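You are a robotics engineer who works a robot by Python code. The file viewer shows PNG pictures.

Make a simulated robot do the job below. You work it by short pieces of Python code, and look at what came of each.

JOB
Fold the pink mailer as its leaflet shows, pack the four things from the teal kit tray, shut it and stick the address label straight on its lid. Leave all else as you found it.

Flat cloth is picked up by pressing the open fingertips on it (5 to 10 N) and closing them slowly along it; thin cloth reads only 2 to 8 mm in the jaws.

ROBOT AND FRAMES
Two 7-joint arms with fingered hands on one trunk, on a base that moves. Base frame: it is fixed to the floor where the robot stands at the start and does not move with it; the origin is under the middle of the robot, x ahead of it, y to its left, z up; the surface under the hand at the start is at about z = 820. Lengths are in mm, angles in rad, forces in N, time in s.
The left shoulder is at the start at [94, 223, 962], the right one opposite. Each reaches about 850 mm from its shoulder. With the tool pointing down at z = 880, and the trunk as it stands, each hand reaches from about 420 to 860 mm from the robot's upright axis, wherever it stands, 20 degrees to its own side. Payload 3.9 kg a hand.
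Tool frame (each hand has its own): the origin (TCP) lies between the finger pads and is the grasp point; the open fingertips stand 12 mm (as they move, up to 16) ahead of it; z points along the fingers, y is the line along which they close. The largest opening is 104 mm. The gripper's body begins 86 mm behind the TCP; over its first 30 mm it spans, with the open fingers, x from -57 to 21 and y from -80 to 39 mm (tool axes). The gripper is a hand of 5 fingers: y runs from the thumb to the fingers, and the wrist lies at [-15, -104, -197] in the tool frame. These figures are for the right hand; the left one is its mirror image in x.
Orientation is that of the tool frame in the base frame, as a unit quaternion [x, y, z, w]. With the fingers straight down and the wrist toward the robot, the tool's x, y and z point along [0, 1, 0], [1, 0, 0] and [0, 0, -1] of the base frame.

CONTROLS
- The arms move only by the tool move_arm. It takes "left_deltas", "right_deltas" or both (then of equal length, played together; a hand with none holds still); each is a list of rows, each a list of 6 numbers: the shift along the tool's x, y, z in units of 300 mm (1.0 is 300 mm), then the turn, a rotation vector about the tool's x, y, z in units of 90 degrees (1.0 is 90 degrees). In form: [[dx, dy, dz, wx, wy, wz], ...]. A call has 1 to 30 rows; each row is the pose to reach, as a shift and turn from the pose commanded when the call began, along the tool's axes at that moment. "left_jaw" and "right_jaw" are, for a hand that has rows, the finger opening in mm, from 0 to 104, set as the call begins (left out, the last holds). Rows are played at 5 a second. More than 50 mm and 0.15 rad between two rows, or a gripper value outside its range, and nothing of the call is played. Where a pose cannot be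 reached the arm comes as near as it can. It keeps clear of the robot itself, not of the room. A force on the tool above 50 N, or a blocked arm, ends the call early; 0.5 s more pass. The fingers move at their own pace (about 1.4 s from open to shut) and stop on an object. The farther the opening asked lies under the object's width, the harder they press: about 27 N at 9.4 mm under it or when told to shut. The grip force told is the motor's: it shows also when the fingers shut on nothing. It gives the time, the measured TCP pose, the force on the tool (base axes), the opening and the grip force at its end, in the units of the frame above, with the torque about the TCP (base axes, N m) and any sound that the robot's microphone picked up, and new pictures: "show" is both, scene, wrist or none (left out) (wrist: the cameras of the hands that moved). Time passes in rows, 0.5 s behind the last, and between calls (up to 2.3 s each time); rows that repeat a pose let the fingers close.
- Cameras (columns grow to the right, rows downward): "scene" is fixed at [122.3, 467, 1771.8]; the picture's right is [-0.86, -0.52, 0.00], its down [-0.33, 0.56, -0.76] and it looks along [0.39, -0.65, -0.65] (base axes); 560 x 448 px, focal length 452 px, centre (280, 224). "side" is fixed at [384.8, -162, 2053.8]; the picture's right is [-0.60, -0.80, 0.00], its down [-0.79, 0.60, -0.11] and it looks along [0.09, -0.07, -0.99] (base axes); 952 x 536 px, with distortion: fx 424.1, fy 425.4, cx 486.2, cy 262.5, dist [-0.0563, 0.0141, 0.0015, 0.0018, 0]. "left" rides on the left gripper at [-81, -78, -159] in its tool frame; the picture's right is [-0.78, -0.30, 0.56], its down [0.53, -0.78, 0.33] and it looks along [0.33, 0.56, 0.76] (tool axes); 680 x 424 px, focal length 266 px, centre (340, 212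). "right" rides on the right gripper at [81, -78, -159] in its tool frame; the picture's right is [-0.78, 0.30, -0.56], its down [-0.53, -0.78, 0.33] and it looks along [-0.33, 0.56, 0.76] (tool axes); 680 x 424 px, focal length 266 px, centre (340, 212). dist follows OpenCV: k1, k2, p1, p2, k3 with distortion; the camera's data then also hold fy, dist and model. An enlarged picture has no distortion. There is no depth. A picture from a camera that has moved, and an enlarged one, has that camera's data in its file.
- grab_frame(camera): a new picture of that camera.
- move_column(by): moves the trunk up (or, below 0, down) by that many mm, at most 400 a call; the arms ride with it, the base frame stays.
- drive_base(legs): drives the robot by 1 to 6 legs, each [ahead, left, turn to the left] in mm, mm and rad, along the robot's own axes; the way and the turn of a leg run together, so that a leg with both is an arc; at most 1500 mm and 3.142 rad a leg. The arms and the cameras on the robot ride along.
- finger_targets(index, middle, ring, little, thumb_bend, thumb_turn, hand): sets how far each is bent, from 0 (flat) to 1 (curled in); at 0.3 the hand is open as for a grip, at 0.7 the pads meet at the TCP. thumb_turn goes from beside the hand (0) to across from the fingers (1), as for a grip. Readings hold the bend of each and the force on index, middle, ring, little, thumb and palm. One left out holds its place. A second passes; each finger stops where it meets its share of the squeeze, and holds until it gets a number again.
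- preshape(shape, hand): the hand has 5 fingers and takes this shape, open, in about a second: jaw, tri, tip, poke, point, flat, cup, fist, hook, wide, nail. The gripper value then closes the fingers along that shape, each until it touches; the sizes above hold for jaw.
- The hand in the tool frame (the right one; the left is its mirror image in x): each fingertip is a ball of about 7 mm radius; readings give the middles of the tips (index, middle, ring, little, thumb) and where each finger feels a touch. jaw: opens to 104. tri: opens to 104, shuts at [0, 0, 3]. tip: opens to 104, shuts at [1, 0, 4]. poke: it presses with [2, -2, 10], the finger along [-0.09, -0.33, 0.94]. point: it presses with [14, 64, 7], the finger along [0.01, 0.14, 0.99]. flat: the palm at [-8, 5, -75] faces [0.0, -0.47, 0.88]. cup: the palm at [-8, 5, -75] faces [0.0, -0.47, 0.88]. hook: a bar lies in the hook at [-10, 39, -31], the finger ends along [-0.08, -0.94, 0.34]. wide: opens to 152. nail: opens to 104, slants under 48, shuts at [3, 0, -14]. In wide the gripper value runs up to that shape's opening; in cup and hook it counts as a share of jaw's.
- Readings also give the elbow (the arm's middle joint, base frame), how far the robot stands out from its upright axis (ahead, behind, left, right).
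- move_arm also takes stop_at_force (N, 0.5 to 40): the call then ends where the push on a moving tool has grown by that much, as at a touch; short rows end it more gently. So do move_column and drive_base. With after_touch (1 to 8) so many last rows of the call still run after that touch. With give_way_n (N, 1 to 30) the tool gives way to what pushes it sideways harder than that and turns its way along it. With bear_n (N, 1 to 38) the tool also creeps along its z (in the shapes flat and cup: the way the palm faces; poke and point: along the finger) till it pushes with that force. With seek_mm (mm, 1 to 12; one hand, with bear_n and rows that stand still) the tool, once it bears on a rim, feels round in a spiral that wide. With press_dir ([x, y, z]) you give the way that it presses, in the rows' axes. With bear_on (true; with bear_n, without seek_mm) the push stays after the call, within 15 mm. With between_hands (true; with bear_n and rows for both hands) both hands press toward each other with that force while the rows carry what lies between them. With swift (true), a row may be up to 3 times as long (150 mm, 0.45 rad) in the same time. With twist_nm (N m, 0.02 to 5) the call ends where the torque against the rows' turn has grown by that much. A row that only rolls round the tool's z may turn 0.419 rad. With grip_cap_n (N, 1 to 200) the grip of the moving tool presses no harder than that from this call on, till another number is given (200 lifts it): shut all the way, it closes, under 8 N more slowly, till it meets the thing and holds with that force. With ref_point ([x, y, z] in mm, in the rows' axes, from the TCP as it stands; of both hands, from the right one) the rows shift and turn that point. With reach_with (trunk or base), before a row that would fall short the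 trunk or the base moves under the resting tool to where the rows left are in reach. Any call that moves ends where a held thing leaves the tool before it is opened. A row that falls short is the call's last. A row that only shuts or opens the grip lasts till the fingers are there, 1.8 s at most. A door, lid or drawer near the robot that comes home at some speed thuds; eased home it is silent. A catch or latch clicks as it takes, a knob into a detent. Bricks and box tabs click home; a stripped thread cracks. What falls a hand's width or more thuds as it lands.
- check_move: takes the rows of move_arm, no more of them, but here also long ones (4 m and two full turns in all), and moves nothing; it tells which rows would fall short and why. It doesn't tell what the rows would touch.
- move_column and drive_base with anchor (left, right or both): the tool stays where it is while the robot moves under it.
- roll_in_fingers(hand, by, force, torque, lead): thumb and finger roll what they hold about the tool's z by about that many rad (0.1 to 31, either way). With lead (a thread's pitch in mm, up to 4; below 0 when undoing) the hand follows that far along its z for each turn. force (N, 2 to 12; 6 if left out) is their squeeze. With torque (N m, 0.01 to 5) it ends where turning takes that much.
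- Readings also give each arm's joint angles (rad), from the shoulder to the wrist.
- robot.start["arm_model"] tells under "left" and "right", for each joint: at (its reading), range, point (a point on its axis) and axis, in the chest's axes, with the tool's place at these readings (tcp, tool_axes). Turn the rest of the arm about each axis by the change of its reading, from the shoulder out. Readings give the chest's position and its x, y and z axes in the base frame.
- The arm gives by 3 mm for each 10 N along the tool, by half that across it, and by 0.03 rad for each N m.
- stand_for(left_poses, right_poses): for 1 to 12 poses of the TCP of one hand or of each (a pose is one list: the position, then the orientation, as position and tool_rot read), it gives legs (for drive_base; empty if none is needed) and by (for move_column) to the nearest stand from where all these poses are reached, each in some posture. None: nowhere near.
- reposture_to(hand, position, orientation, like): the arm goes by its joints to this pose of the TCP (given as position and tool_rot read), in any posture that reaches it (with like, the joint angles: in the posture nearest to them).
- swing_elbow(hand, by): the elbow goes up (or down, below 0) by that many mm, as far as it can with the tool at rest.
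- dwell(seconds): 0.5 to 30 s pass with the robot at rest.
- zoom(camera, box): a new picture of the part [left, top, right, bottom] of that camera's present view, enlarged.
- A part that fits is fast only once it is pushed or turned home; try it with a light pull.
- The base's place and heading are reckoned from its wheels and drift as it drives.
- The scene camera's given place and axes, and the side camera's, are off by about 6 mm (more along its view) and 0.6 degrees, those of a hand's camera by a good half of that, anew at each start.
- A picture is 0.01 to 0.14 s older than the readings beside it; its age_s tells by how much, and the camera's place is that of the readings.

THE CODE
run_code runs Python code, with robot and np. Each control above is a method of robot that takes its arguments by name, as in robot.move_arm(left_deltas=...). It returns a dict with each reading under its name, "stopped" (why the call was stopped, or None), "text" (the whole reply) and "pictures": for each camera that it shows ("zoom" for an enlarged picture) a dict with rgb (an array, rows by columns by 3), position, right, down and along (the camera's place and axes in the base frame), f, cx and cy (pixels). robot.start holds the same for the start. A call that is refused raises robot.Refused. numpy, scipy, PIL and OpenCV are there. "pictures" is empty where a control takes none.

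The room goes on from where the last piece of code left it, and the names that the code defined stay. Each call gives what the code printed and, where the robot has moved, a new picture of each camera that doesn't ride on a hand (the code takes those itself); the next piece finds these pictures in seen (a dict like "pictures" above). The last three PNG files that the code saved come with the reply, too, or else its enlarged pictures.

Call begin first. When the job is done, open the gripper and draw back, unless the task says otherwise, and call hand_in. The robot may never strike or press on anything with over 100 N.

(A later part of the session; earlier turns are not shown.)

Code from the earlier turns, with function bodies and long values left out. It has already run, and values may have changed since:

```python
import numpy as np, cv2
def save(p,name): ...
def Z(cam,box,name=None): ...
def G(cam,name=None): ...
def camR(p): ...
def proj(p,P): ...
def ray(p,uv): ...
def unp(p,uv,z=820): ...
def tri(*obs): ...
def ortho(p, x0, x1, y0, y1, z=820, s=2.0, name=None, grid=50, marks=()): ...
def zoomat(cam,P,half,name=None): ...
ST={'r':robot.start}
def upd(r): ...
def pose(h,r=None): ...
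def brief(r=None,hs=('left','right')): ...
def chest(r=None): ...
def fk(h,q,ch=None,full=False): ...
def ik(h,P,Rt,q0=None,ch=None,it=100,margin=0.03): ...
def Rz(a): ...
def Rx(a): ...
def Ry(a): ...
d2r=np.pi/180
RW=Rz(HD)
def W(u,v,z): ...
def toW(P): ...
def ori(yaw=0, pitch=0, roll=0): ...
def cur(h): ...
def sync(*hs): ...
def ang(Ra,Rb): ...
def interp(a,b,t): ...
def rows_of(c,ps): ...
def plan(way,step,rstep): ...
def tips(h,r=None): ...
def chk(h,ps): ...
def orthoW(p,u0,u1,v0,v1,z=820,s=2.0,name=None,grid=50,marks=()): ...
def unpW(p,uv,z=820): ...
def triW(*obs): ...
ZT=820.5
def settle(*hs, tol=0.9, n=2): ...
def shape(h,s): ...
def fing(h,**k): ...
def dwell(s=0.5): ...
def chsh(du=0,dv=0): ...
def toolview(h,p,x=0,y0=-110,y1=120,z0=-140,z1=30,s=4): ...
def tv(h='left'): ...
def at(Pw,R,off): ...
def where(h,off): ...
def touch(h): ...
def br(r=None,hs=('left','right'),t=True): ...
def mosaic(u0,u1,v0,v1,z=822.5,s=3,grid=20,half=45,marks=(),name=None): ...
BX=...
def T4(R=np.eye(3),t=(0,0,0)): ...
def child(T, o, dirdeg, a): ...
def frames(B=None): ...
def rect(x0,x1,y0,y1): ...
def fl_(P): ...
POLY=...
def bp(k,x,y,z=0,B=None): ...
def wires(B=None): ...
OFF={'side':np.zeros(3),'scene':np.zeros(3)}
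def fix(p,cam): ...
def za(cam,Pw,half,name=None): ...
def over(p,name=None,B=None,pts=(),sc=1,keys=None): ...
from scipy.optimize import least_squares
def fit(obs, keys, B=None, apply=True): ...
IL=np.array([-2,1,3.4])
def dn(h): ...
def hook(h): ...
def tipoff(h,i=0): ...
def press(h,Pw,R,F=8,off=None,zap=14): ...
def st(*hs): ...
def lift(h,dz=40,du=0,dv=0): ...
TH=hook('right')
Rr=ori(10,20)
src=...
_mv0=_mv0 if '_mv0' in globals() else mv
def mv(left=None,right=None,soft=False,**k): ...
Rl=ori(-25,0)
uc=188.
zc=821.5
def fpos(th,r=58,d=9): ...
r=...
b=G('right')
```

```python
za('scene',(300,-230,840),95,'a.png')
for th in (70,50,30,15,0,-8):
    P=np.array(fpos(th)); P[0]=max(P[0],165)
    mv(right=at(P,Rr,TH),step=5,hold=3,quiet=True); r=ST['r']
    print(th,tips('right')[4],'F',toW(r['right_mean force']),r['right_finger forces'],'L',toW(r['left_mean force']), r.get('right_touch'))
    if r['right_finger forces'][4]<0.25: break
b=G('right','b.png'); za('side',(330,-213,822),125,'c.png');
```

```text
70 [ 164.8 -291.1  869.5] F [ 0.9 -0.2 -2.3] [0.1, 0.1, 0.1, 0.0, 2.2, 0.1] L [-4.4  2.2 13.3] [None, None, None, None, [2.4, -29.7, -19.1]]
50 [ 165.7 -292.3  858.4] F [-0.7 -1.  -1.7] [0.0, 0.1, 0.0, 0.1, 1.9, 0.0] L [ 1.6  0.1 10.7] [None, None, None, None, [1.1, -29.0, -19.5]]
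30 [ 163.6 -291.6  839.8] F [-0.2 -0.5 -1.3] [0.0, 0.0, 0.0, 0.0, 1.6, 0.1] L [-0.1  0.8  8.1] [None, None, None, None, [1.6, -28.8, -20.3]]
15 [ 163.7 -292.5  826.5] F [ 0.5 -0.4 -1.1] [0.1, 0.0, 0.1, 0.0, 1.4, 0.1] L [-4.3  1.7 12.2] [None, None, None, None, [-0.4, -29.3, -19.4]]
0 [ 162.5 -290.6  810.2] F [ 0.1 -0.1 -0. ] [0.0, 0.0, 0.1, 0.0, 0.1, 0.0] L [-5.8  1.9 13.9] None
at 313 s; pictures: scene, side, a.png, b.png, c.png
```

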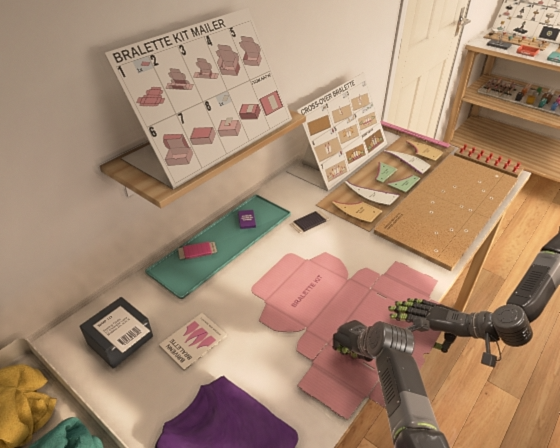

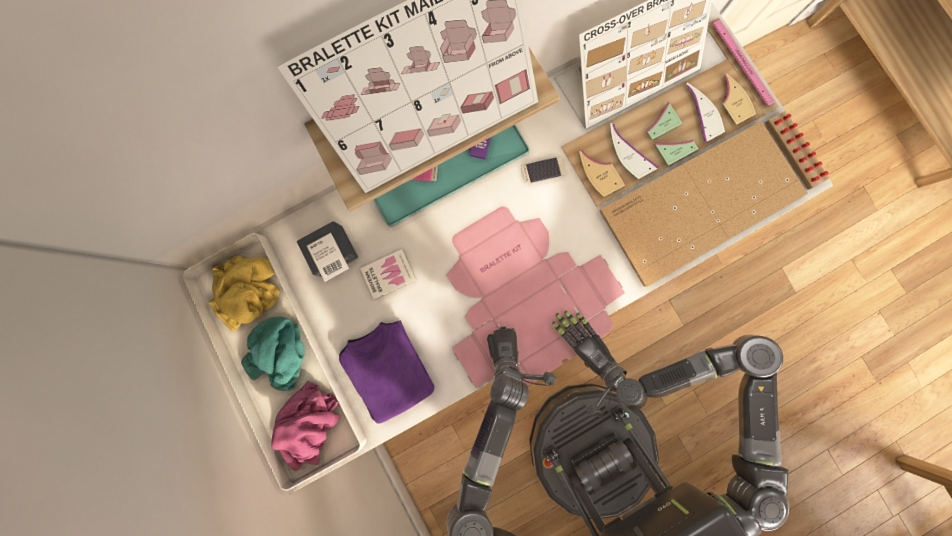

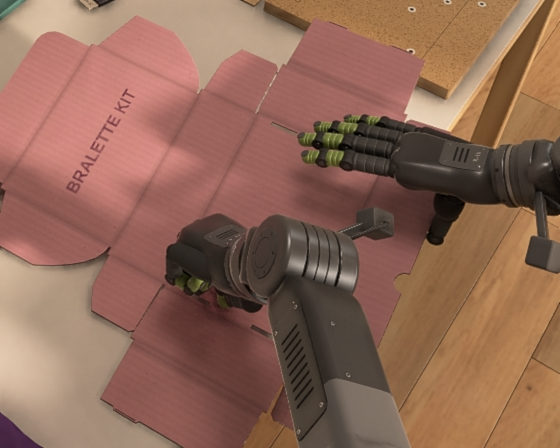

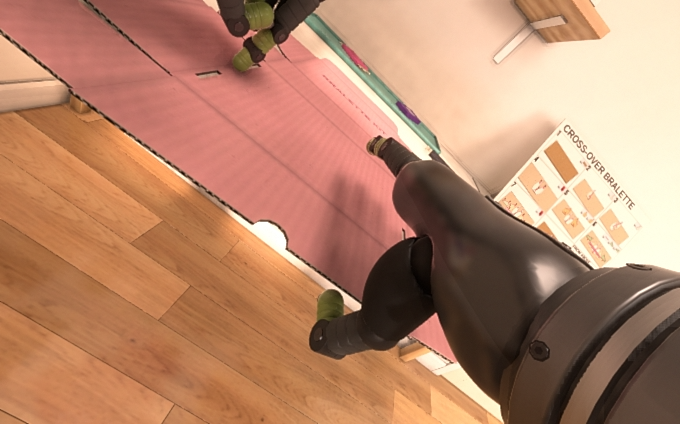

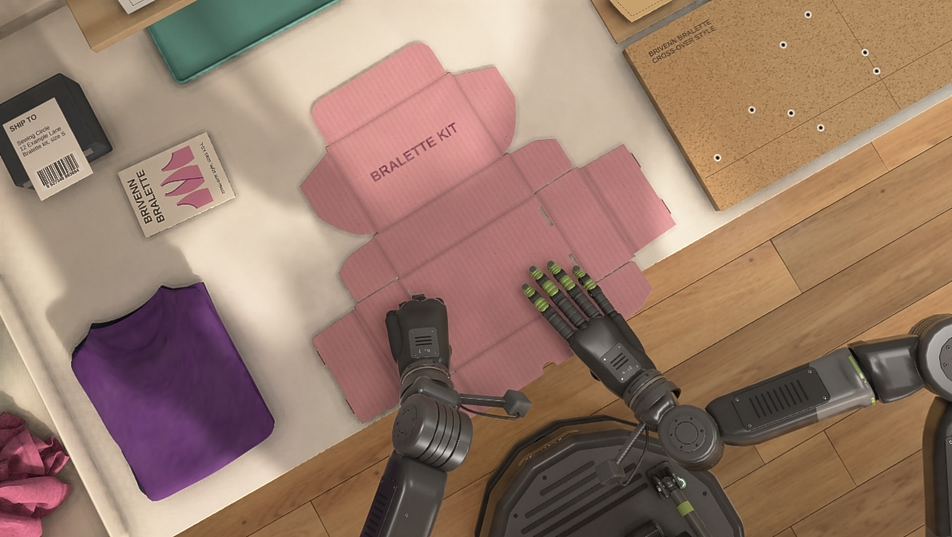

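```python
lift('left',60)
mv(right=[at((110,-290,808),Rr,TH),at((100,-330,880),Rr,TH),at((150,-470,900),ori(35,40),TH)],step=20)
mv(left=(W(200,60,930),ori(-25,40)))
st('left','right')
BX.update(u=292,v=-212,yaw=3,f=0)
a=G('left'); b=G('right'); s=za('side',(370,-213,822),115)
over(s,'a.png'); save(np.vstack([over(a,sc=1.4),over(b,sc=1.4)]),'b.png'); c=za('scene',(370,-213,822),105); over(c,'c.png',sc=1.7);
```

```text
R [ 176.9 -451.5  908.4] F [0.3 0.3 0. ] w 114.2 ff [0.0, 0.0, 0.0, 0.1, 0.0, 0.0] err [-1.1 -0.8 -1.4] 
L [199.2  61.  930.1] F [-0.2 -0.4  0.2] w 0.0 ff [0.1, 0.0, 0.0, 0.0, 0.0, 0.1] err [-0.8  1.   0.1]
at 322 s; pictures: scene, side, a.png, b.png, c.png
```

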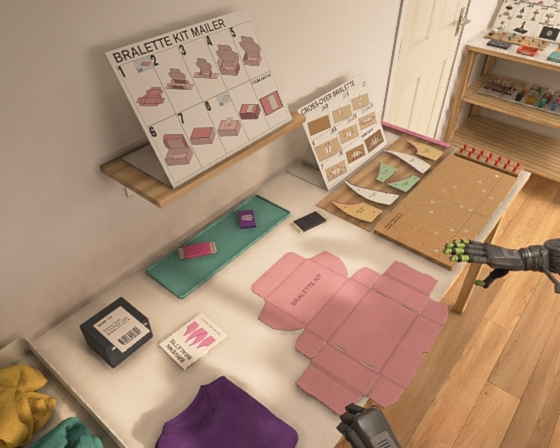

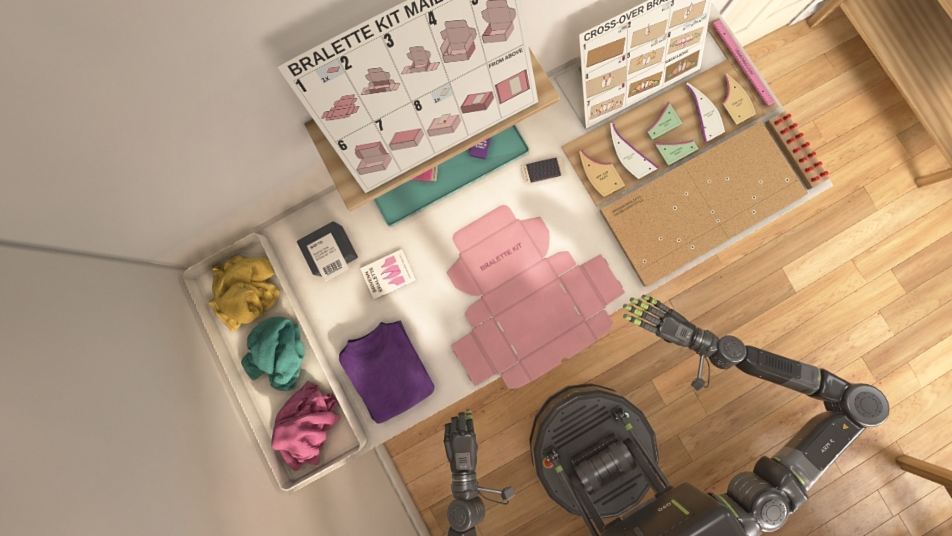

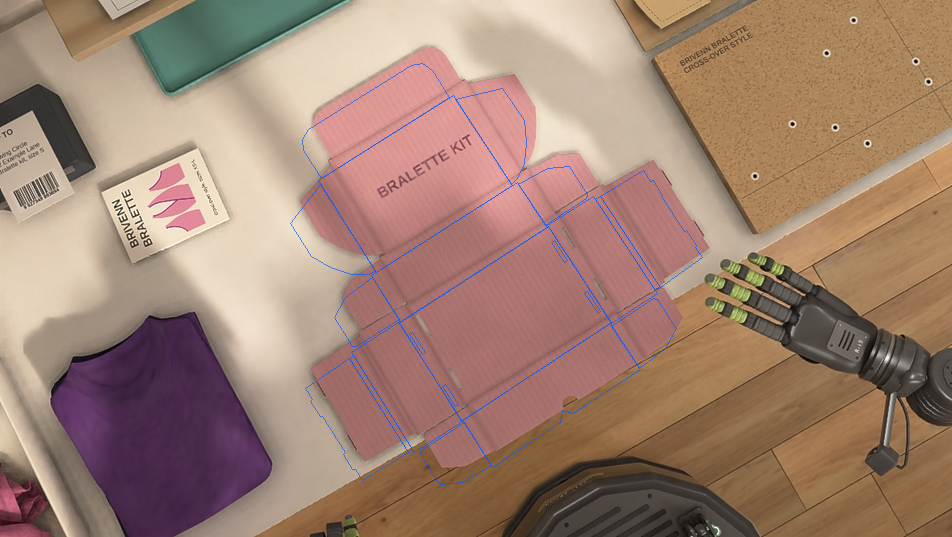

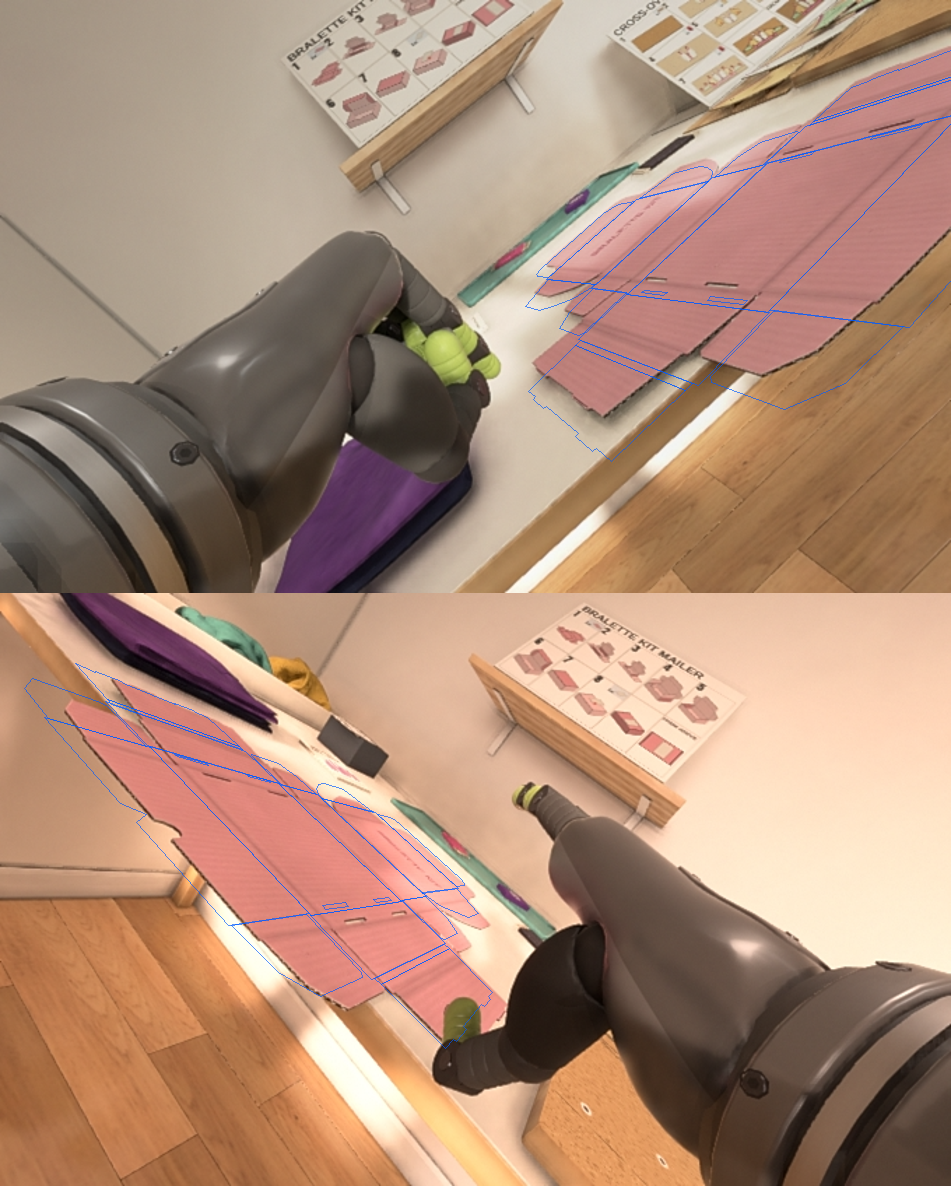

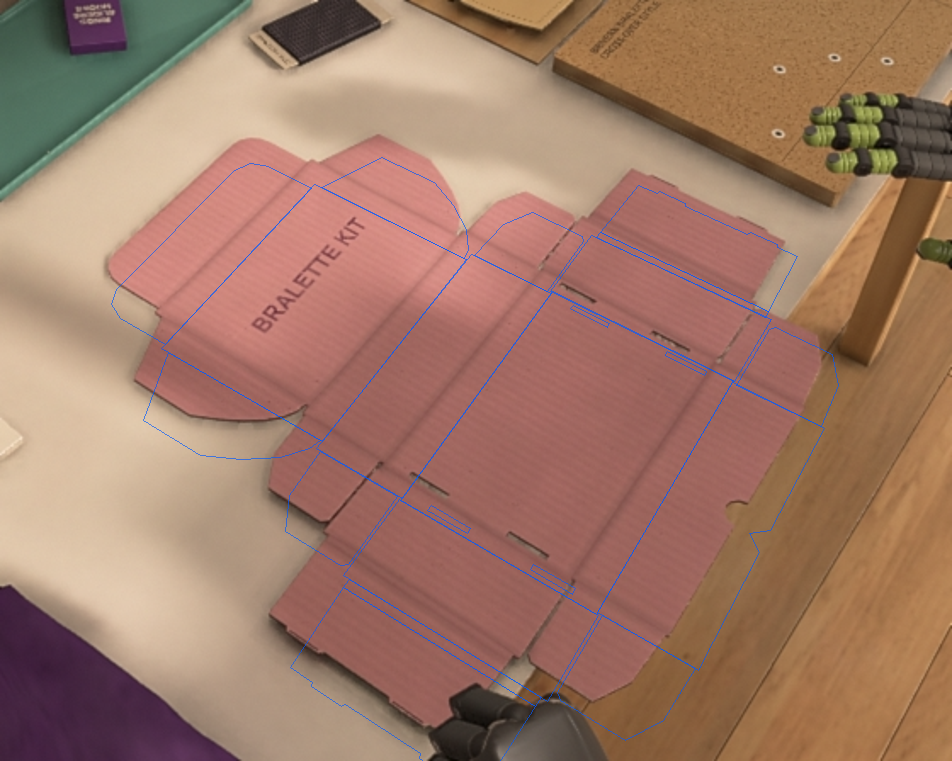

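```python
src=r'''
from scipy.ndimage import map_coordinates
def pinkness(p):
    a=cv2.GaussianBlur(np.asarray(p['rgb']).astype(np.float32),(0,0),0.8); R,G_,B=a[...,0],a[...,1],a[...,2]
    s=((R-G_)-(G_-B))/(R+G_+B+30); s[B>R]=0
    return s,a.max(-1),(G_>R+3)
def samples(B,step=6):
    S=[]
    for k,P in POLY.items():
        P=np.array(P,float); n=len(P)
        for i in range(n):
            a,b=P[i],P[(i+1)%n]; L=np.linalg.norm(b-a)
            if L<8: continue
            m=int(L/step)
            for t in (np.arange(m)+.5)/m: S.append((k,a+(b-a)*t,(b-a)/L))
    return S
SAMP=samples(BX); SK=np.array([s[0] for s in SAMP]); SP=np.array([np.r_[s[1],0,1] for s in SAMP]); SD=np.array([np.r_[s[2],0,0] for s in SAMP])
def spts(B,idx=None):
    F=frames(B); P=np.zeros((len(SP),3)); D=P.copy()
    for k in POLY:
        m=SK==k; P[m]=(SP[m]@F[k].T)[:,:3]; D[m]=(SD[m]@F[k].T)[:,:3]
    return P@RW.T,D@RW.T
def auto(pics,keys,rngs=(25,12,6,4),prior=0.02,apply=True,thr=0.075):
    B=dict(BX); B0=dict(BX); PK=[pinkness(p) for p in pics]
    for rg in rngs:
        M=[]
        P,D=spts(B)
        for p,(s,val,gr) in zip(pics,PK):
            H,Wd=s.shape; sil=np.zeros((H,Wd),np.uint8)
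            for k,Q in wires(B):
                uv=proj(p,Q@RW.T)
                if k!='slot' and (abs(uv)<5e3).all(): cv2.fillPoly(sil,[np.round((uv-.5)*8).astype(np.int32)],1,shift=3)
            uv=proj(p,P); t=proj(p,P+D)-uv; t/=np.linalg.norm(t,axis=1,keepdims=True)+1e-9; n=np.c_[t[:,1],-t[:,0]]
            sc=p['f']/np.linalg.norm(P-p['position'],axis=1)
            def g(A,X,o=1): return map_coordinates(A.astype(np.float32),[X[...,1]-.5,X[...,0]-.5],order=o,cval=np.nan)
            e=np.maximum(2.5,3*sc)[:,None]
            s1,s2=g(sil,uv+n*e,0),g(sil,uv-n*e,0)
            ok=(s1+s2==1); n=np.where((s1==1)[:,None],-n,n); idx=np.where(ok)[0]; I=[];U=[];N=[];S=[]
            for i in idx:
                r=max(3,rg*sc[i]); ts=np.arange(-r,r+.1,0.5); X=uv[i]+ts[:,None]*n[i]; v=g(s,X)
                c=np.where((v[:-1]>thr)&(v[1:]<=thr))[0]
                if not len(c): continue
                j=c[np.argmin(abs(ts[c]))]; tt=ts[j]+0.5*(v[j]-thr)/(v[j]-v[j+1]); x=uv[i]+tt*n[i]
                o=(x+n[i]*max(3,4.5*sc[i]))[None]
                if not (g(val,o)[0]>105) or g(gr,o,0)[0]>0: continue
                I.append(i);U.append(x);N.append(n[i]);S.append(sc[i])
            M.append((p,np.array(I,int),np.array(U).reshape(-1,2),np.array(N).reshape(-1,2),np.array(S)))
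        def res(x):
            Bq=dict(B); Bq.update(zip(keys,x)); P,_=spts(Bq)
            return np.concatenate([((proj(p,P[I])-U)*N).sum(1)/S for p,I,U,N,S in M if len(I)]+[prior*(x-np.array([B0[k] for k in keys]))])
        s=least_squares(res,np.array([B[k] for k in keys],float),loss='soft_l1',f_scale=max(.7,rg/8))
        B.update({k:float(x) for k,x in zip(keys,s.x)})
    print('fit',{k:round(B[k],1) for k in keys},'med res %.2f'%np.median(abs(s.fun)),[len(m[1]) for m in M])
    if apply: BX.update(B)
    return B
def calib(cam,p,keys=('u','v')):
    # shift a fixed camera so that it agrees with the present model
    B=auto([p],list(keys),apply=False); d=np.array([BX['u']-B['u'],BX['v']-B['v'],0]); OFF[cam]=OFF[cam]+d; print(cam,OFF[cam])
'''
open('h9.py','w').write(src); exec(src)
import time; t0=time.time()
auto([s],['u','v','yaw'])
Bw=auto([a,b],['u','v','yaw'],apply=False)
Bc=auto([c],['u','v','yaw'],apply=False)
print(time.time()-t0)
over(s,'a.png'); save(np.vstack([over(a,sc=1.4),over(b,sc=1.4)]),'b.png');over(c,'c.png',sc=1.7);
```

```text
fit {'u': 304.0, 'v': -228.4, 'yaw': 1.5} med res 0.44 [303]
fit {'u': 305.0, 'v': -231.1, 'yaw': 0.8} med res 2.43 [119, 219]
fit {'u': 313.5, 'v': -224.6, 'yaw': 1.0} med res 0.50 [276]
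2.67497181892395
at 322 s; pictures: a.png, b.png, c.png
```

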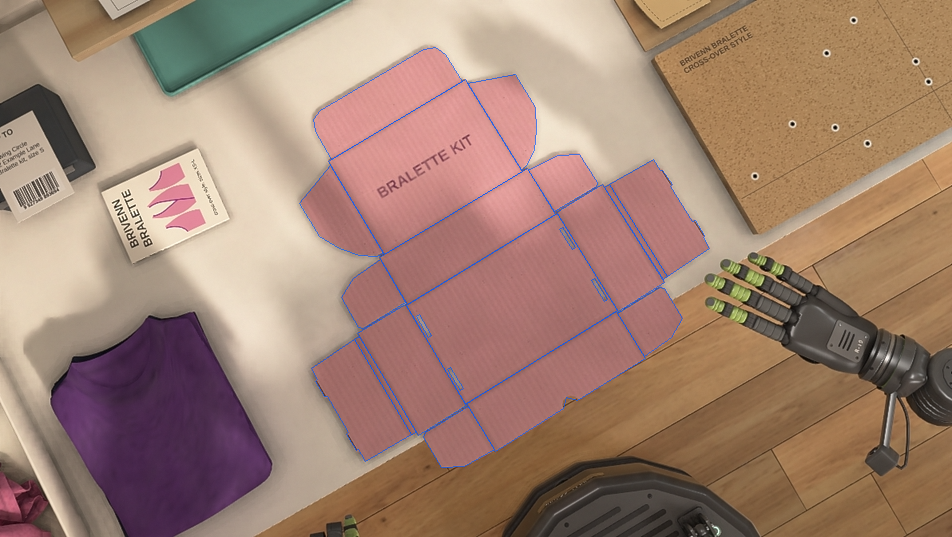

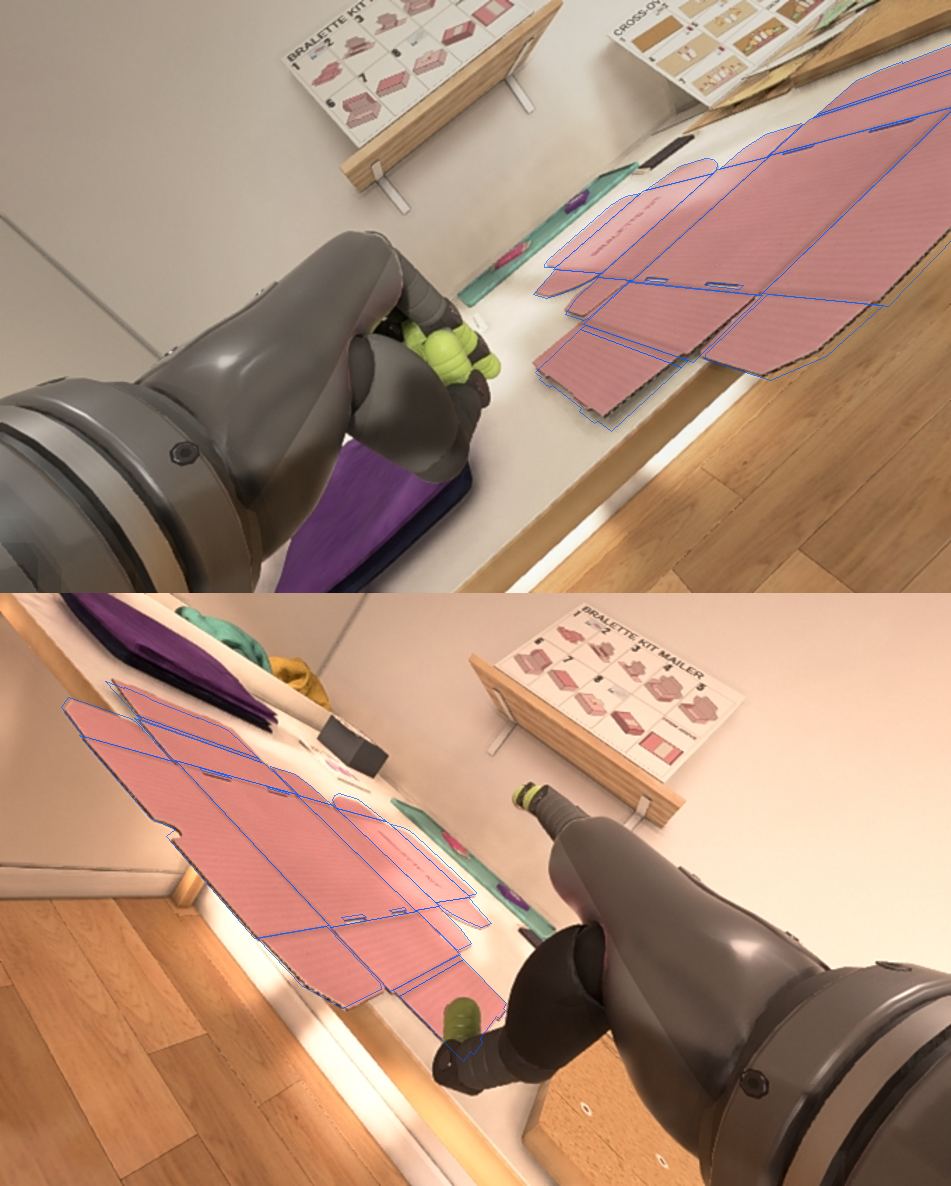

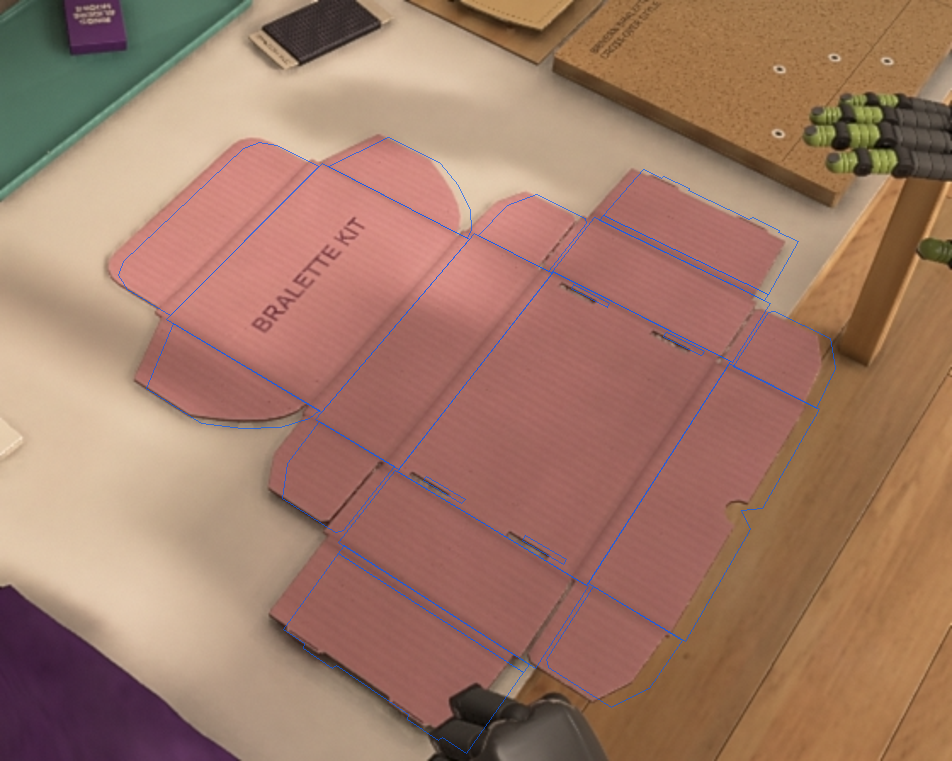

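```python
OFF['scene']=np.array([-9.5,-3.8,0])
Rl=ori(10,0,-80)
mv(left=[(W(230,0,1050),ori(-5,20,-30)),(W(250,-60,1150),Rl)]); st('left')
ims=[]
def tv(h='left'):
    pz=za('side',toW(pose(h)[0]+pose(h)[1]@[0,0,-45]),66); pz['position']=pz['position']+pose(h)[1]@TVO; return toolview(h,pz,s=2.6,y0=-110,y1=120,z0=-150,z1=30)
TVO=np.array([0,0,5.])
ims.append(tv())
for s_ in ['point','fist','flat']:
    shape('left',s_); dwell(1.5); ims.append(tv()); print(s_,ST['r']['left_fingertips'],ST['r']['left_bend'])
save(np.vstack([np.hstack(ims[:2]),np.hstack(ims[2:])]),'a.png')
ims=[]
shape('left','jaw')
for w in (104,50,0):
    mv(left=(None,None),lj=w,hold=8,quiet=True); ims.append(tv()); print(w,ST['r']['left_fingertips'],ST['r']['left_bend'])
shape('left','hook'); dwell(1.5); ims.append(tv()); print(ST['r']['left_fingertips'],ST['r']['left_bend'])
save(np.vstack([np.hstack(ims[:2]),np.hstack(ims[2:])]),'b.png')
```

```text
L [ 249.3  -61.  1149.5] F [ 0.5 -0.1  0.4] w 0.0 ff [0.1, 0.1, 0.0, 0.0, 0.0, 0.0] err [-0.7 -1.  -0.5] 
point [[-14.4, 62.5, -0.1], [10.1, -6.3, -56.9], [24.9, -10.3, -63.1], [36.8, -10.3, -66.5], [-18.5, 31.1, -26.6]] [0.28, 1.0, 1.0, 1.0, 0.99, 0.87]
fist [[-4.7, -5.1, -57.9], [9.7, -6.7, -56.8], [25.0, -9.8, -61.5], [37.3, -9.3, -67.3], [-19.8, 18.3, -18.8]] [1.0, 1.0, 1.0, 1.0, 0.85, 0.85]
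flat [[-10.7, 95.7, -25.2], [10.6, 106.1, -18.8], [32.1, 97.6, -24.2], [54.6, 75.1, -36.2], [-40.1, 55.8, -46.9]] [0.0, 0.0, 0.0, 0.0, 0.7, 0.0]
104 [[-6.1, 57.9, 3.1], [11.1, 59.0, 4.4], [27.4, 60.3, -1.0], [42.7, 56.3, -18.1], [0.2, -59.8, 0.9]] [0.3, 0.3, 0.3, 0.31, 0.34, 0.97]
50 [[-5.8, 32.5, 3.5], [11.2, 32.2, 3.9], [26.4, 33.9, 0.5], [41.6, 33.9, -12.8], [0.4, -32.5, 3.2]] [0.51, 0.51, 0.5, 0.51, 0.52, 1.0]
0 [[-6.6, 3.2, 3.9], [10.5, 2.4, 4.1], [27.1, 2.7, 1.0], [42.9, 5.9, -11.7], [1.3, 0.9, 0.5]] [0.7, 0.71, 0.71, 0.71, 0.74, 1.0]
[[-7.8, 33.0, -16.2], [10.4, 37.3, -10.7], [28.1, 31.1, -15.9], [46.7, 20.8, -30.3], [-48.7, 49.2, -42.7]] [0.59, 0.52, 0.58, 0.67, 0.75, 0.13]
at 348 s; pictures: scene, side, a.png, b.png
```

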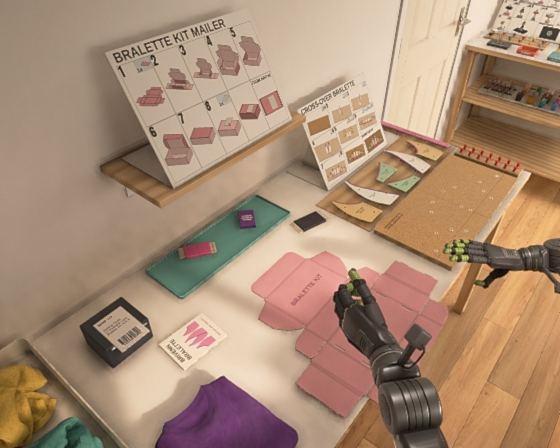

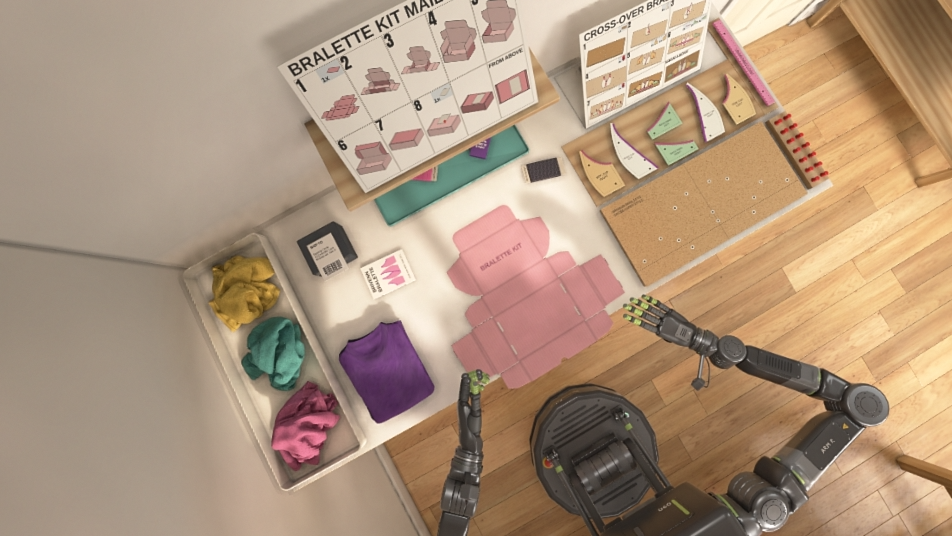

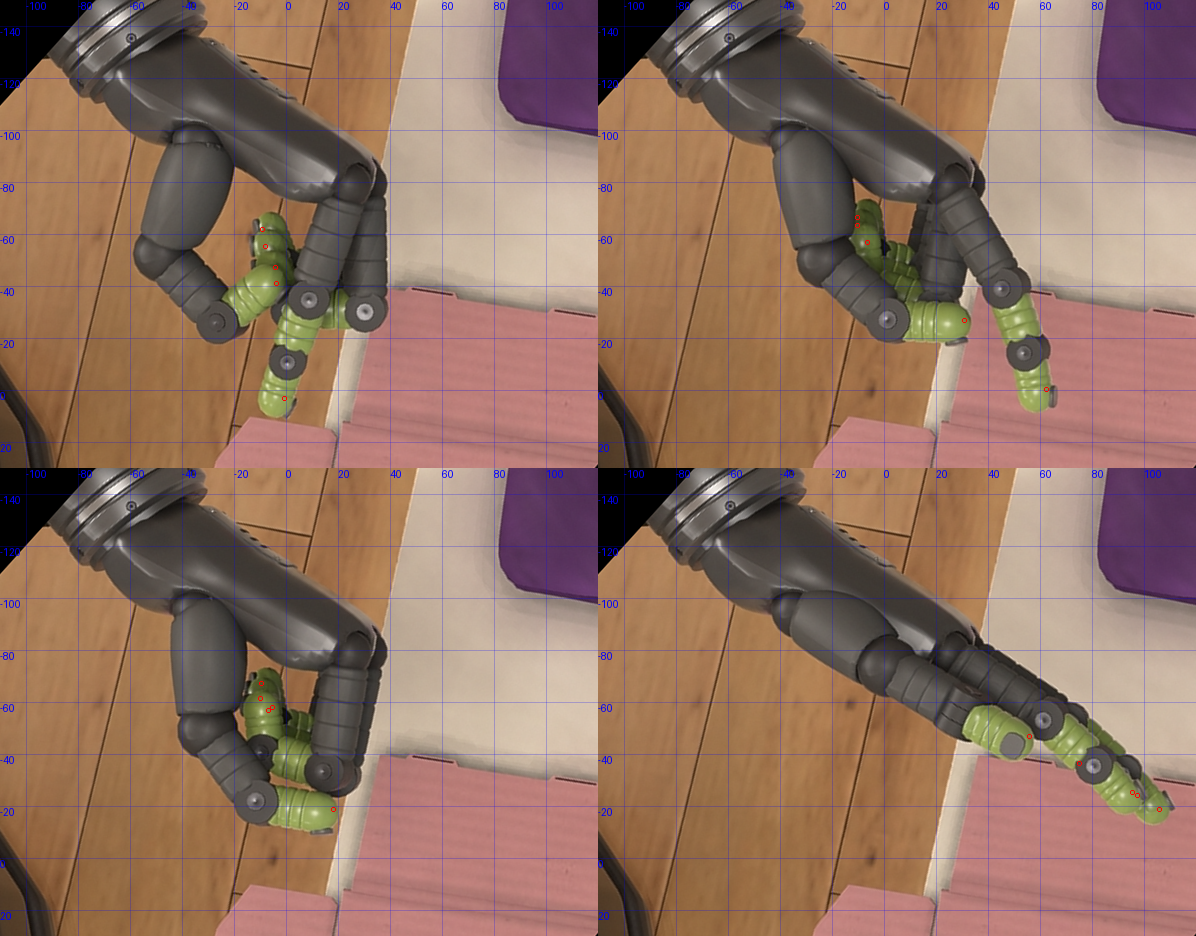

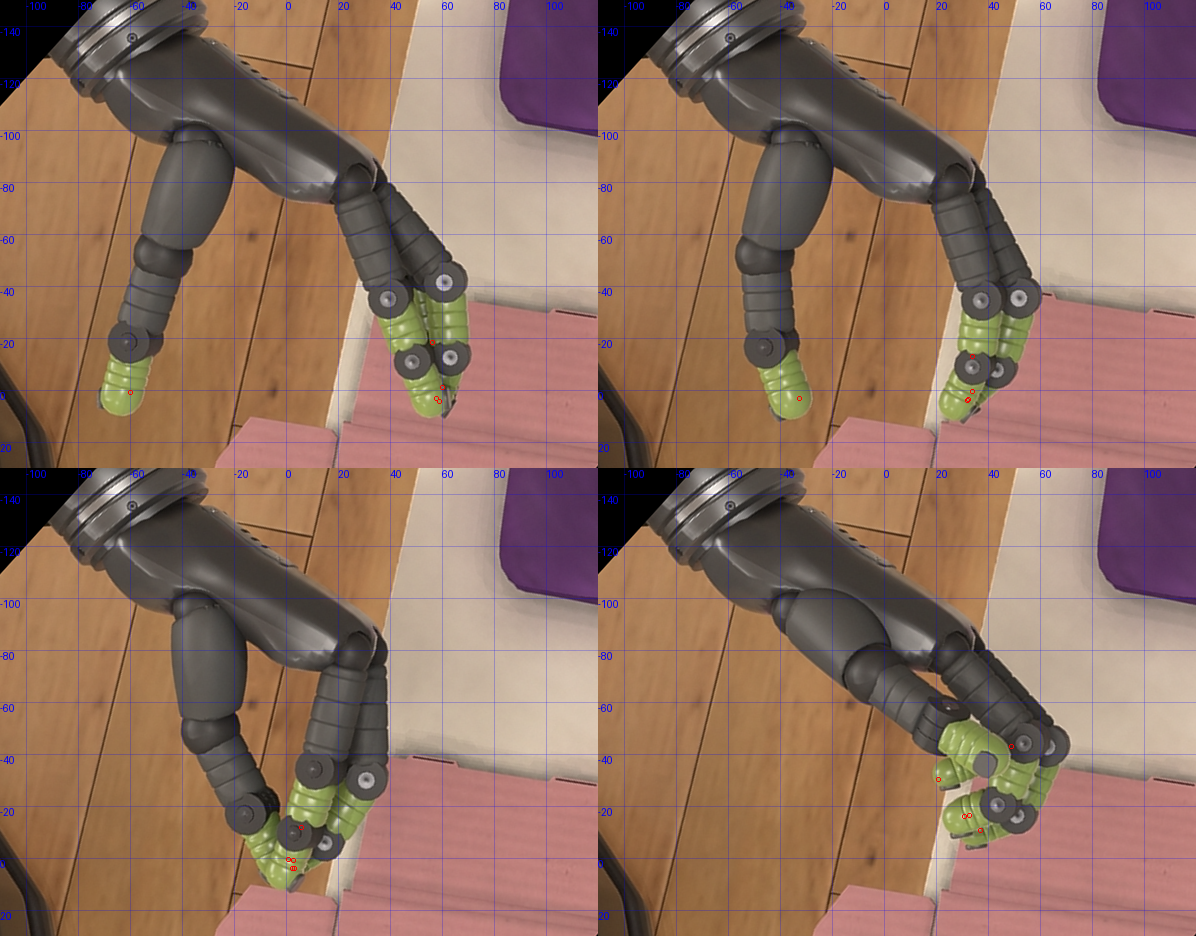

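```python
src=r'''
FX=[8,-10,-27,-42]
def _f(i,pip,dip,tip,xt=None):
    x=FX[i]; dz=[0,2,-2,-10][i]; dy=[0,2,0,-5][i]; xt=x if xt is None else xt
    return [(x,30+dy,-82+dz,9.5),(x+(xt-x)*.5,pip[0]+dy*0,pip[1]+dz,8.5),(x+(xt-x)*.8,dip[0],dip[1]+dz,7.5),(xt,tip[0],tip[1]+dz,6.8)]
CURL=((34,-32),(6,-33),(-6,-52)); FLAT=((67,-53),(86,-36),(98,-24))
def _t(mcp,ip,tip,x=(3,2,1)): return [(5,-31,-95,16),(x[0],mcp[0],mcp[1],11),(x[1],ip[0],ip[1],9),(x[2],tip[0],tip[1],8)]
def handdef(s):
    cur_=[_f(i,*CURL) for i in (1,2,3)]
    flat=[_f(0,*FLAT,xt=12),_f(1,(72,-50),(93,-33),(106,-21),xt=-10.6),_f(2,*FLAT,xt=-32),_f(3,(55,-48),(68,-35),(76,-26),xt=-54)]
    if s=='poke': return [_f(0,(13,-35),(4,-11),(1,3),xt=2)]+cur_+[_t((-46,-52),(-23,-26),(-3,-41),(6,8,8))]
    if s=='point': return [_f(0,(50,-39),(58,-14),(63,0),xt=14)]+cur_+[_t((-20,-50),(5,-27),(31,-27),(10,15,18))]
    if s=='fist': return [_f(0,*CURL)]+cur_+[_t((-28,-48),(-8,-22),(18,-19),(10,15,20))]
    if s=='thook': return flat+[_t((-45,-52),(-54,-21),(-32,-14))]
    if s=='thookc': return [_f(0,*CURL)]+cur_+[_t((-45,-52),(-54,-21),(-32,-14))]
    if s=='flat': return flat+[_t((2,-72),(32,-55),(56,-47),(35,45,40))]
    if s.startswith('jaw') or s.startswith('tip'):
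        w=float(s[3:]); I=lambda *a: tuple(np.interp(w,[0,50,104],[x[k] for x in a]) for k in (0,1))
        f=(I((18,-33),(49,-35),(60,-40)),I((12,-8),(42,-9),(60,-12)),I((5,3),(32,3),(58,3)))
        fs=[_f(i,*f,xt=[6,-11,-27,-42][i]) for i in range(4)] if s.startswith('jaw') else [_f(0,*f,xt=0)]+cur_
        return fs+[_t(I((-26,-48),(-43,-52),(-42,-52)),I((-14,-17),(-42,-17),(-57,-19)),I((-5,2),(-32,3),(-60,1)))]
def chain(pts,n=6):
    o=[]; pts=np.array(pts,float)
    for a,b in zip(pts[:-1],pts[1:]):
        m=max(1,int(np.ceil(np.linalg.norm(b[:3]-a[:3])/(0.7*min(a[3],b[3])))))
        o+=[a+(b-a)*t for t in np.arange(m)/m]
    return o+[pts[-1]]
_HS={}
def hs(h,s):
    key=(h,s)
    if key not in _HS:
        S=[];N=[]
        parts=list(zip('IMRLT',handdef(s)))+[('palm',[(x,-38,-120,20),(x2,24,-86,13)]) for x,x2 in((0,9),(-16,-17),(-34,-44))]
        parts+=[('wrist',[(-15,-56,-133,32),(-15,-80,-165,36),(-15,-104,-197,48)]),('cam',[(20,-90,-172,9),(80,-86,-170,9)]),('cam',[(85,-85,-168,28)])]
        for n,c in parts:
            q=chain(c); S+=q; N+=[n]*len(q)
        S=np.array(S)
        if h=='left': S[:,0]*=-1
        _HS[key]=(S,np.array(N))
    return _HS[key]
def body(h,s,ps,q=None,ch=None):
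    S,N=hs(h,s); C=toW(S[:,:3]@ps[1].T+ps[0]); r=S[:,3]
    if q is not None:
        pts=toW(fk(h,q,ch,True)[2]); w=toW(ps[0]+ps[1]@np.array([15 if h=='left' else -15,-104,-197.]))
        e=np.array(chain([np.r_[w,42],np.r_[pts[3],52]])); C=np.r_[C,e[:,:3]]; r=np.r_[r,e[:,3]]; N=np.r_[N,['arm']*len(e)]
    return C,r,N
def dpoly(Q,P):
    P=np.array(P,float); d=np.full(len(Q),1e9); ins=np.zeros(len(Q),bool)
    for a,b in zip(P,np.roll(P,-1,0)):
        t=np.clip(((Q[:,:2]-a)@(b-a))/((b-a)@(b-a)),0,1); d=np.minimum(d,np.linalg.norm(Q[:,:2]-a-t[:,None]*(b-a),axis=1))
        if a[1]!=b[1]: ins^=((a[1]>Q[:,1])!=(b[1]>Q[:,1]))&(Q[:,0]<a[0]+(Q[:,1]-a[1])*(b[0]-a[0])/(b[1]-a[1]))
    d[ins]=0; return np.hypot(d,Q[:,2])-1
def clr(bd,B=None,lim=8,table=True):
    C,r,N=bd; F=frames(B); out=[]
    for k,P in POLY.items():
        Q=(C-F[k][:3,3])@F[k][:3,:3]; d=dpoly(Q,P)-r
        for n in set(N[d<lim]): out.append((round(float(d[N==n].min()),1),k,str(n)))
    if table:
        d=np.hypot(np.maximum(0,215-C[:,0]),np.maximum(0,C[:,2]-ZT))-r
        for n in set(N[d<lim]): out.append((round(float(d[N==n].min()),1),'table',str(n)))
    return sorted(out)
def hh(b1,b2):
    d=np.linalg.norm(b1[0][:,None]-b2[0][None],axis=2)-b1[1][:,None]-b2[1][None]; i,j=np.unravel_index(d.argmin(),d.shape)
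    return round(float(d[i,j]),1),str(b1[2][i]),str(b2[2][j])
def Bx(**k): B=dict(BX); B.update(k); return B
def ikk(h,ps,q0=None,ch=None):
    q,e,ea=ik(h,ps[0],ps[1],q0,ch); return q,(e<2 and ea<0.02)
'''
open('h10.py','w').write(src); exec(src)
shape('left','poke')
TH=np.array([0.2,-32.4,-14.4])
def fpos(th,b,r=58,d=9): return bp('f',r,-b,-d,Bx(f=th))
for bl,yl,pl_ in [(55,-20,0),(55,-20,-10),(60,-30,0),(55,0,0)]:
    pL=at(bp('base',8,bl,8),ori(yl,pl_),IL); qL,ok=ikk('left',pL,[1.847,0.525,-1.803,1.447,-1.829,0.848,-2.503]); bL=body('left','poke',pL,qL)
    for br_,yr,pr_ in [(-50,10,20),(-50,20,30),(-70,20,20),(-60,25,35)]:
        o=[]
        for th in (0,45,90,135):
            pR=at(fpos(th,br_),ori(yr,pr_),TH); o.append(hh(bL,body('right','thook',pR)))
        print(bl,yl,pl_,ok,'|',br_,yr,pr_,min(o))
    print('   ',clr(bL,Bx(f=135)),clr(bL,Bx(f=110)))
```

```text
55 -20 0 True | -50 10 20 (-6.8, 'cam', 'cam')
55 -20 0 True | -50 20 30 (22.2, 'cam', 'palm')
55 -20 0 True | -70 20 20 (10.3, 'cam', 'cam')
55 -20 0 True | -60 25 35 (29.4, 'cam', 'palm')
    [(-9.1, 'f', 'T'), (0.6, 'base', 'I'), (2.6, 'table', 'I')] [(-0.6, 'f', 'T'), (0.6, 'base', 'I'), (2.6, 'table', 'I')]
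55 -20 -10 True | -50 10 20 (17.0, 'cam', 'palm')
55 -20 -10 True | -50 20 30 (15.2, 'cam', 'palm')
55 -20 -10 True | -70 20 20 (29.8, 'cam', 'palm')
55 -20 -10 True | -60 25 35 (23.2, 'cam', 'I')
    [(-2.8, 'f', 'T'), (0.6, 'base', 'I'), (2.6, 'table', 'I')] [(0.6, 'base', 'I'), (2.6, 'table', 'I')]
60 -30 0 True | -50 10 20 (-11.2, 'cam', 'cam')
60 -30 0 True | -50 20 30 (30.8, 'cam', 'cam')
60 -30 0 True | -70 20 20 (20.7, 'cam', 'cam')
60 -30 0 True | -60 25 35 (46.5, 'palm', 'I')
    [(-8.2, 'f', 'T'), (0.6, 'base', 'I'), (2.6, 'table', 'I')] [(0.6, 'base', 'I'), (2.5, 'f', 'T'), (2.6, 'table', 'I')]
55 0 0 True | -50 10 20 (-7.6, 'cam', 'palm')
55 0 0 True | -50 20 30 (-6.8, 'cam', 'palm')
55 0 0 True | -70 20 20 (5.1, 'cam', 'palm')
55 0 0 True | -60 25 35 (-2.1, 'cam', 'palm')
    [(-9.4, 'f', 'T'), (0.6, 'base', 'I'), (2.6, 'table', 'I')] [(-2.5, 'f', 'T'), (0.6, 'base', 'I'), (2.6, 'table', 'I')]
at 350 s; pictures: scene, side
```

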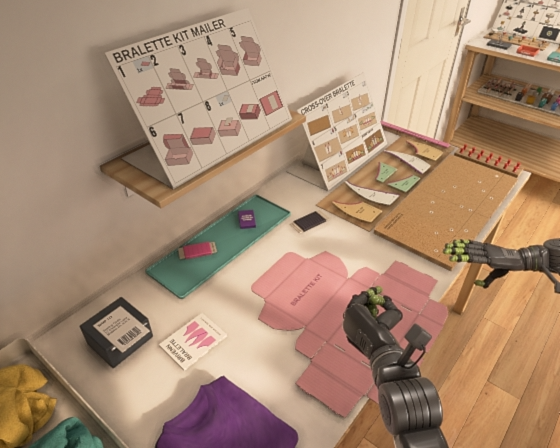

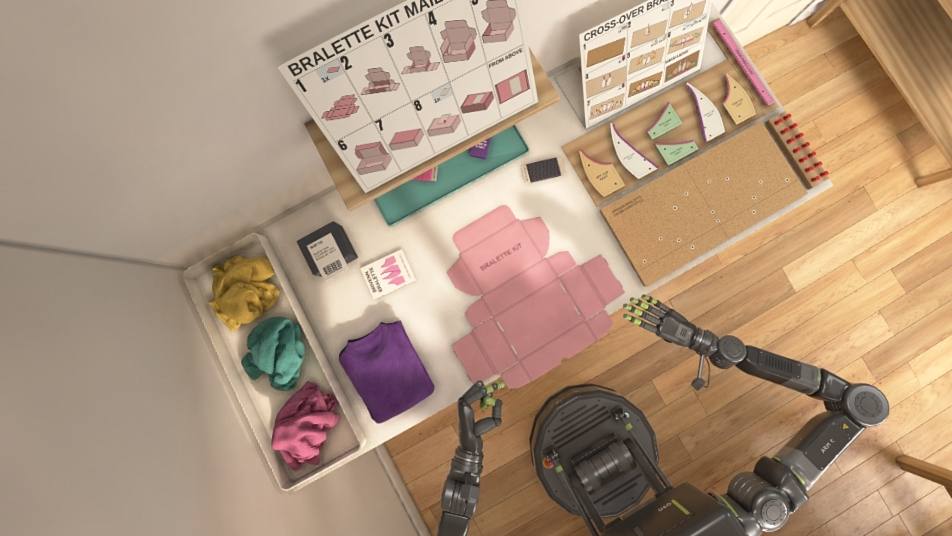

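```python
src=r'''
_hd0=_hd0 if '_hd0' in globals() else handdef
def handdef(s):
    if s.startswith('rake'): return _hd0('jaw'+s[4:])[:4]+[_hd0('flat')[4]]
    if s=='poket': return _hd0('poke')[:4]+[_hd0('flat')[4]]
    if s=='pointt': return _hd0('point')[:4]+[_hd0('flat')[4]]
    return _hd0(s)
def rake(h,w=40):
    shape(h,'jaw'); mv(quiet=True,hold=8,**{h:(None,None),h[0]+'j':w})
    fing(h,thumb_turn=0,thumb_bend=0.6); dwell(2); print(ST['r'][h+'_fingertips'],ST['r'][h+'_bend'])
'''
open('h11.py','w').write(src); exec(src)
rake('left',40)
save(tv(),'a.png')
RK=np.mean(ST['r']['left_fingertips'][:2],0)
for bl,yl,pl_ in [(55,-20,0),(55,-25,-5),(60,-25,0),(50,-25,10)]:
    pL=at(bp('base',-3,bl,8),ori(yl,pl_),RK); qL,ok=ikk('left',pL,[1.847,0.525,-1.803,1.447,-1.829,0.848,-2.503]); bL=body('left','rake40',pL,qL)
    for br_,yr,pr_ in [(-50,20,30),(-70,20,20),(-60,20,35),(-70,15,35)]:
        o=[]
        for th in (0,45,90,130):
            pR=at(fpos(th,br_),ori(yr,pr_),TH); o.append(hh(bL,body('right','thook',pR)))
        print(bl,yl,pl_,ok,'|',br_,yr,pr_,min(o))
    print('   ',clr(bL,Bx(f=130)),clr(bL,Bx(f=100)))
```

```text
[[-5.6, 27.1, 4.0], [10.6, 27.1, 4.4], [27.6, 28.2, 0.1], [42.5, 28.8, -11.7], [-85.1, -8.7, -37.9]] [0.55, 0.55, 0.54, 0.54, 0.6, 0.21]
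55 -20 0 True | -50 20 30 (-0.5, 'cam', 'cam')
55 -20 0 True | -70 20 20 (-11.2, 'cam', 'cam')
55 -20 0 True | -60 20 35 (16.8, 'cam', 'cam')
55 -20 0 True | -70 15 35 (12.4, 'cam', 'cam')
    [(-0.6, 'base', 'M'), (1.4, 'base', 'I'), (1.4, 'table', 'M'), (3.4, 'base', 'R'), (3.4, 'table', 'I'), (5.4, 'table', 'R')] [(-0.6, 'base', 'M'), (1.4, 'base', 'I'), (1.4, 'table', 'M'), (3.4, 'base', 'R'), (3.4, 'table', 'I'), (5.4, 'table', 'R')]
55 -25 -5 True | -50 20 30 (4.4, 'T', 'I')
55 -25 -5 True | -70 20 20 (0.8, 'cam', 'cam')
55 -25 -5 True | -60 20 35 (18.0, 'T', 'I')
55 -25 -5 True | -70 15 35 (27.3, 'cam', 'cam')
    [(-0.6, 'base', 'M'), (1.4, 'base', 'I'), (1.4, 'table', 'M'), (3.4, 'base', 'R'), (3.4, 'table', 'I'), (5.4, 'table', 'R')] [(-0.6, 'base', 'M'), (1.4, 'base', 'I'), (1.4, 'table', 'M'), (3.4, 'base', 'R'), (3.4, 'table', 'I'), (5.4, 'table', 'R')]
60 -25 0 True | -50 20 30 (6.5, 'cam', 'cam')
60 -25 0 True | -70 20 20 (2.3, 'cam', 'cam')
60 -25 0 True | -60 20 35 (21.3, 'T', 'I')
60 -25 0 True | -70 15 35 (20.2, 'cam', 'cam')
    [(-0.6, 'base', 'M'), (1.4, 'base', 'I'), (1.4, 'table', 'M'), (3.4, 'base', 'R'), (3.4, 'table', 'I'), (5.4, 'table', 'R'), (7.7, 'f', 'T')] [(-0.6, 'base', 'M'), (1.4, 'base', 'I'), (1.4, 'table', 'M'), (3.4, 'base', 'R'), (3.4, 'table', 'I'), (5.4, 'table', 'R')]
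50 -25 10 True | -50 20 30 (-10.2, 'cam', 'cam')
50 -25 10 True | -70 20 20 (3.3, 'cam', 'cam')
50 -25 10 True | -60 20 35 (6.1, 'cam', 'cam')
50 -25 10 True | -70 15 35 (1.8, 'cam', 'cam')
    [(-0.7, 'base', 'M'), (1.3, 'base', 'I'), (1.3, 'table', 'M'), (3.3, 'base', 'R'), (3.3, 'table', 'I'), (5.3, 'table', 'R'), (5.5, 'f', 'T')] [(-0.7, 'base', 'M'), (1.3, 'base', 'I'), (1.3, 'table', 'M'), (1.7, 'f', 'T'), (3.3, 'base', 'R'), (3.3, 'table', 'I'), (5.3, 'table', 'R')]
at 357 s; pictures: scene, side, a.png
```

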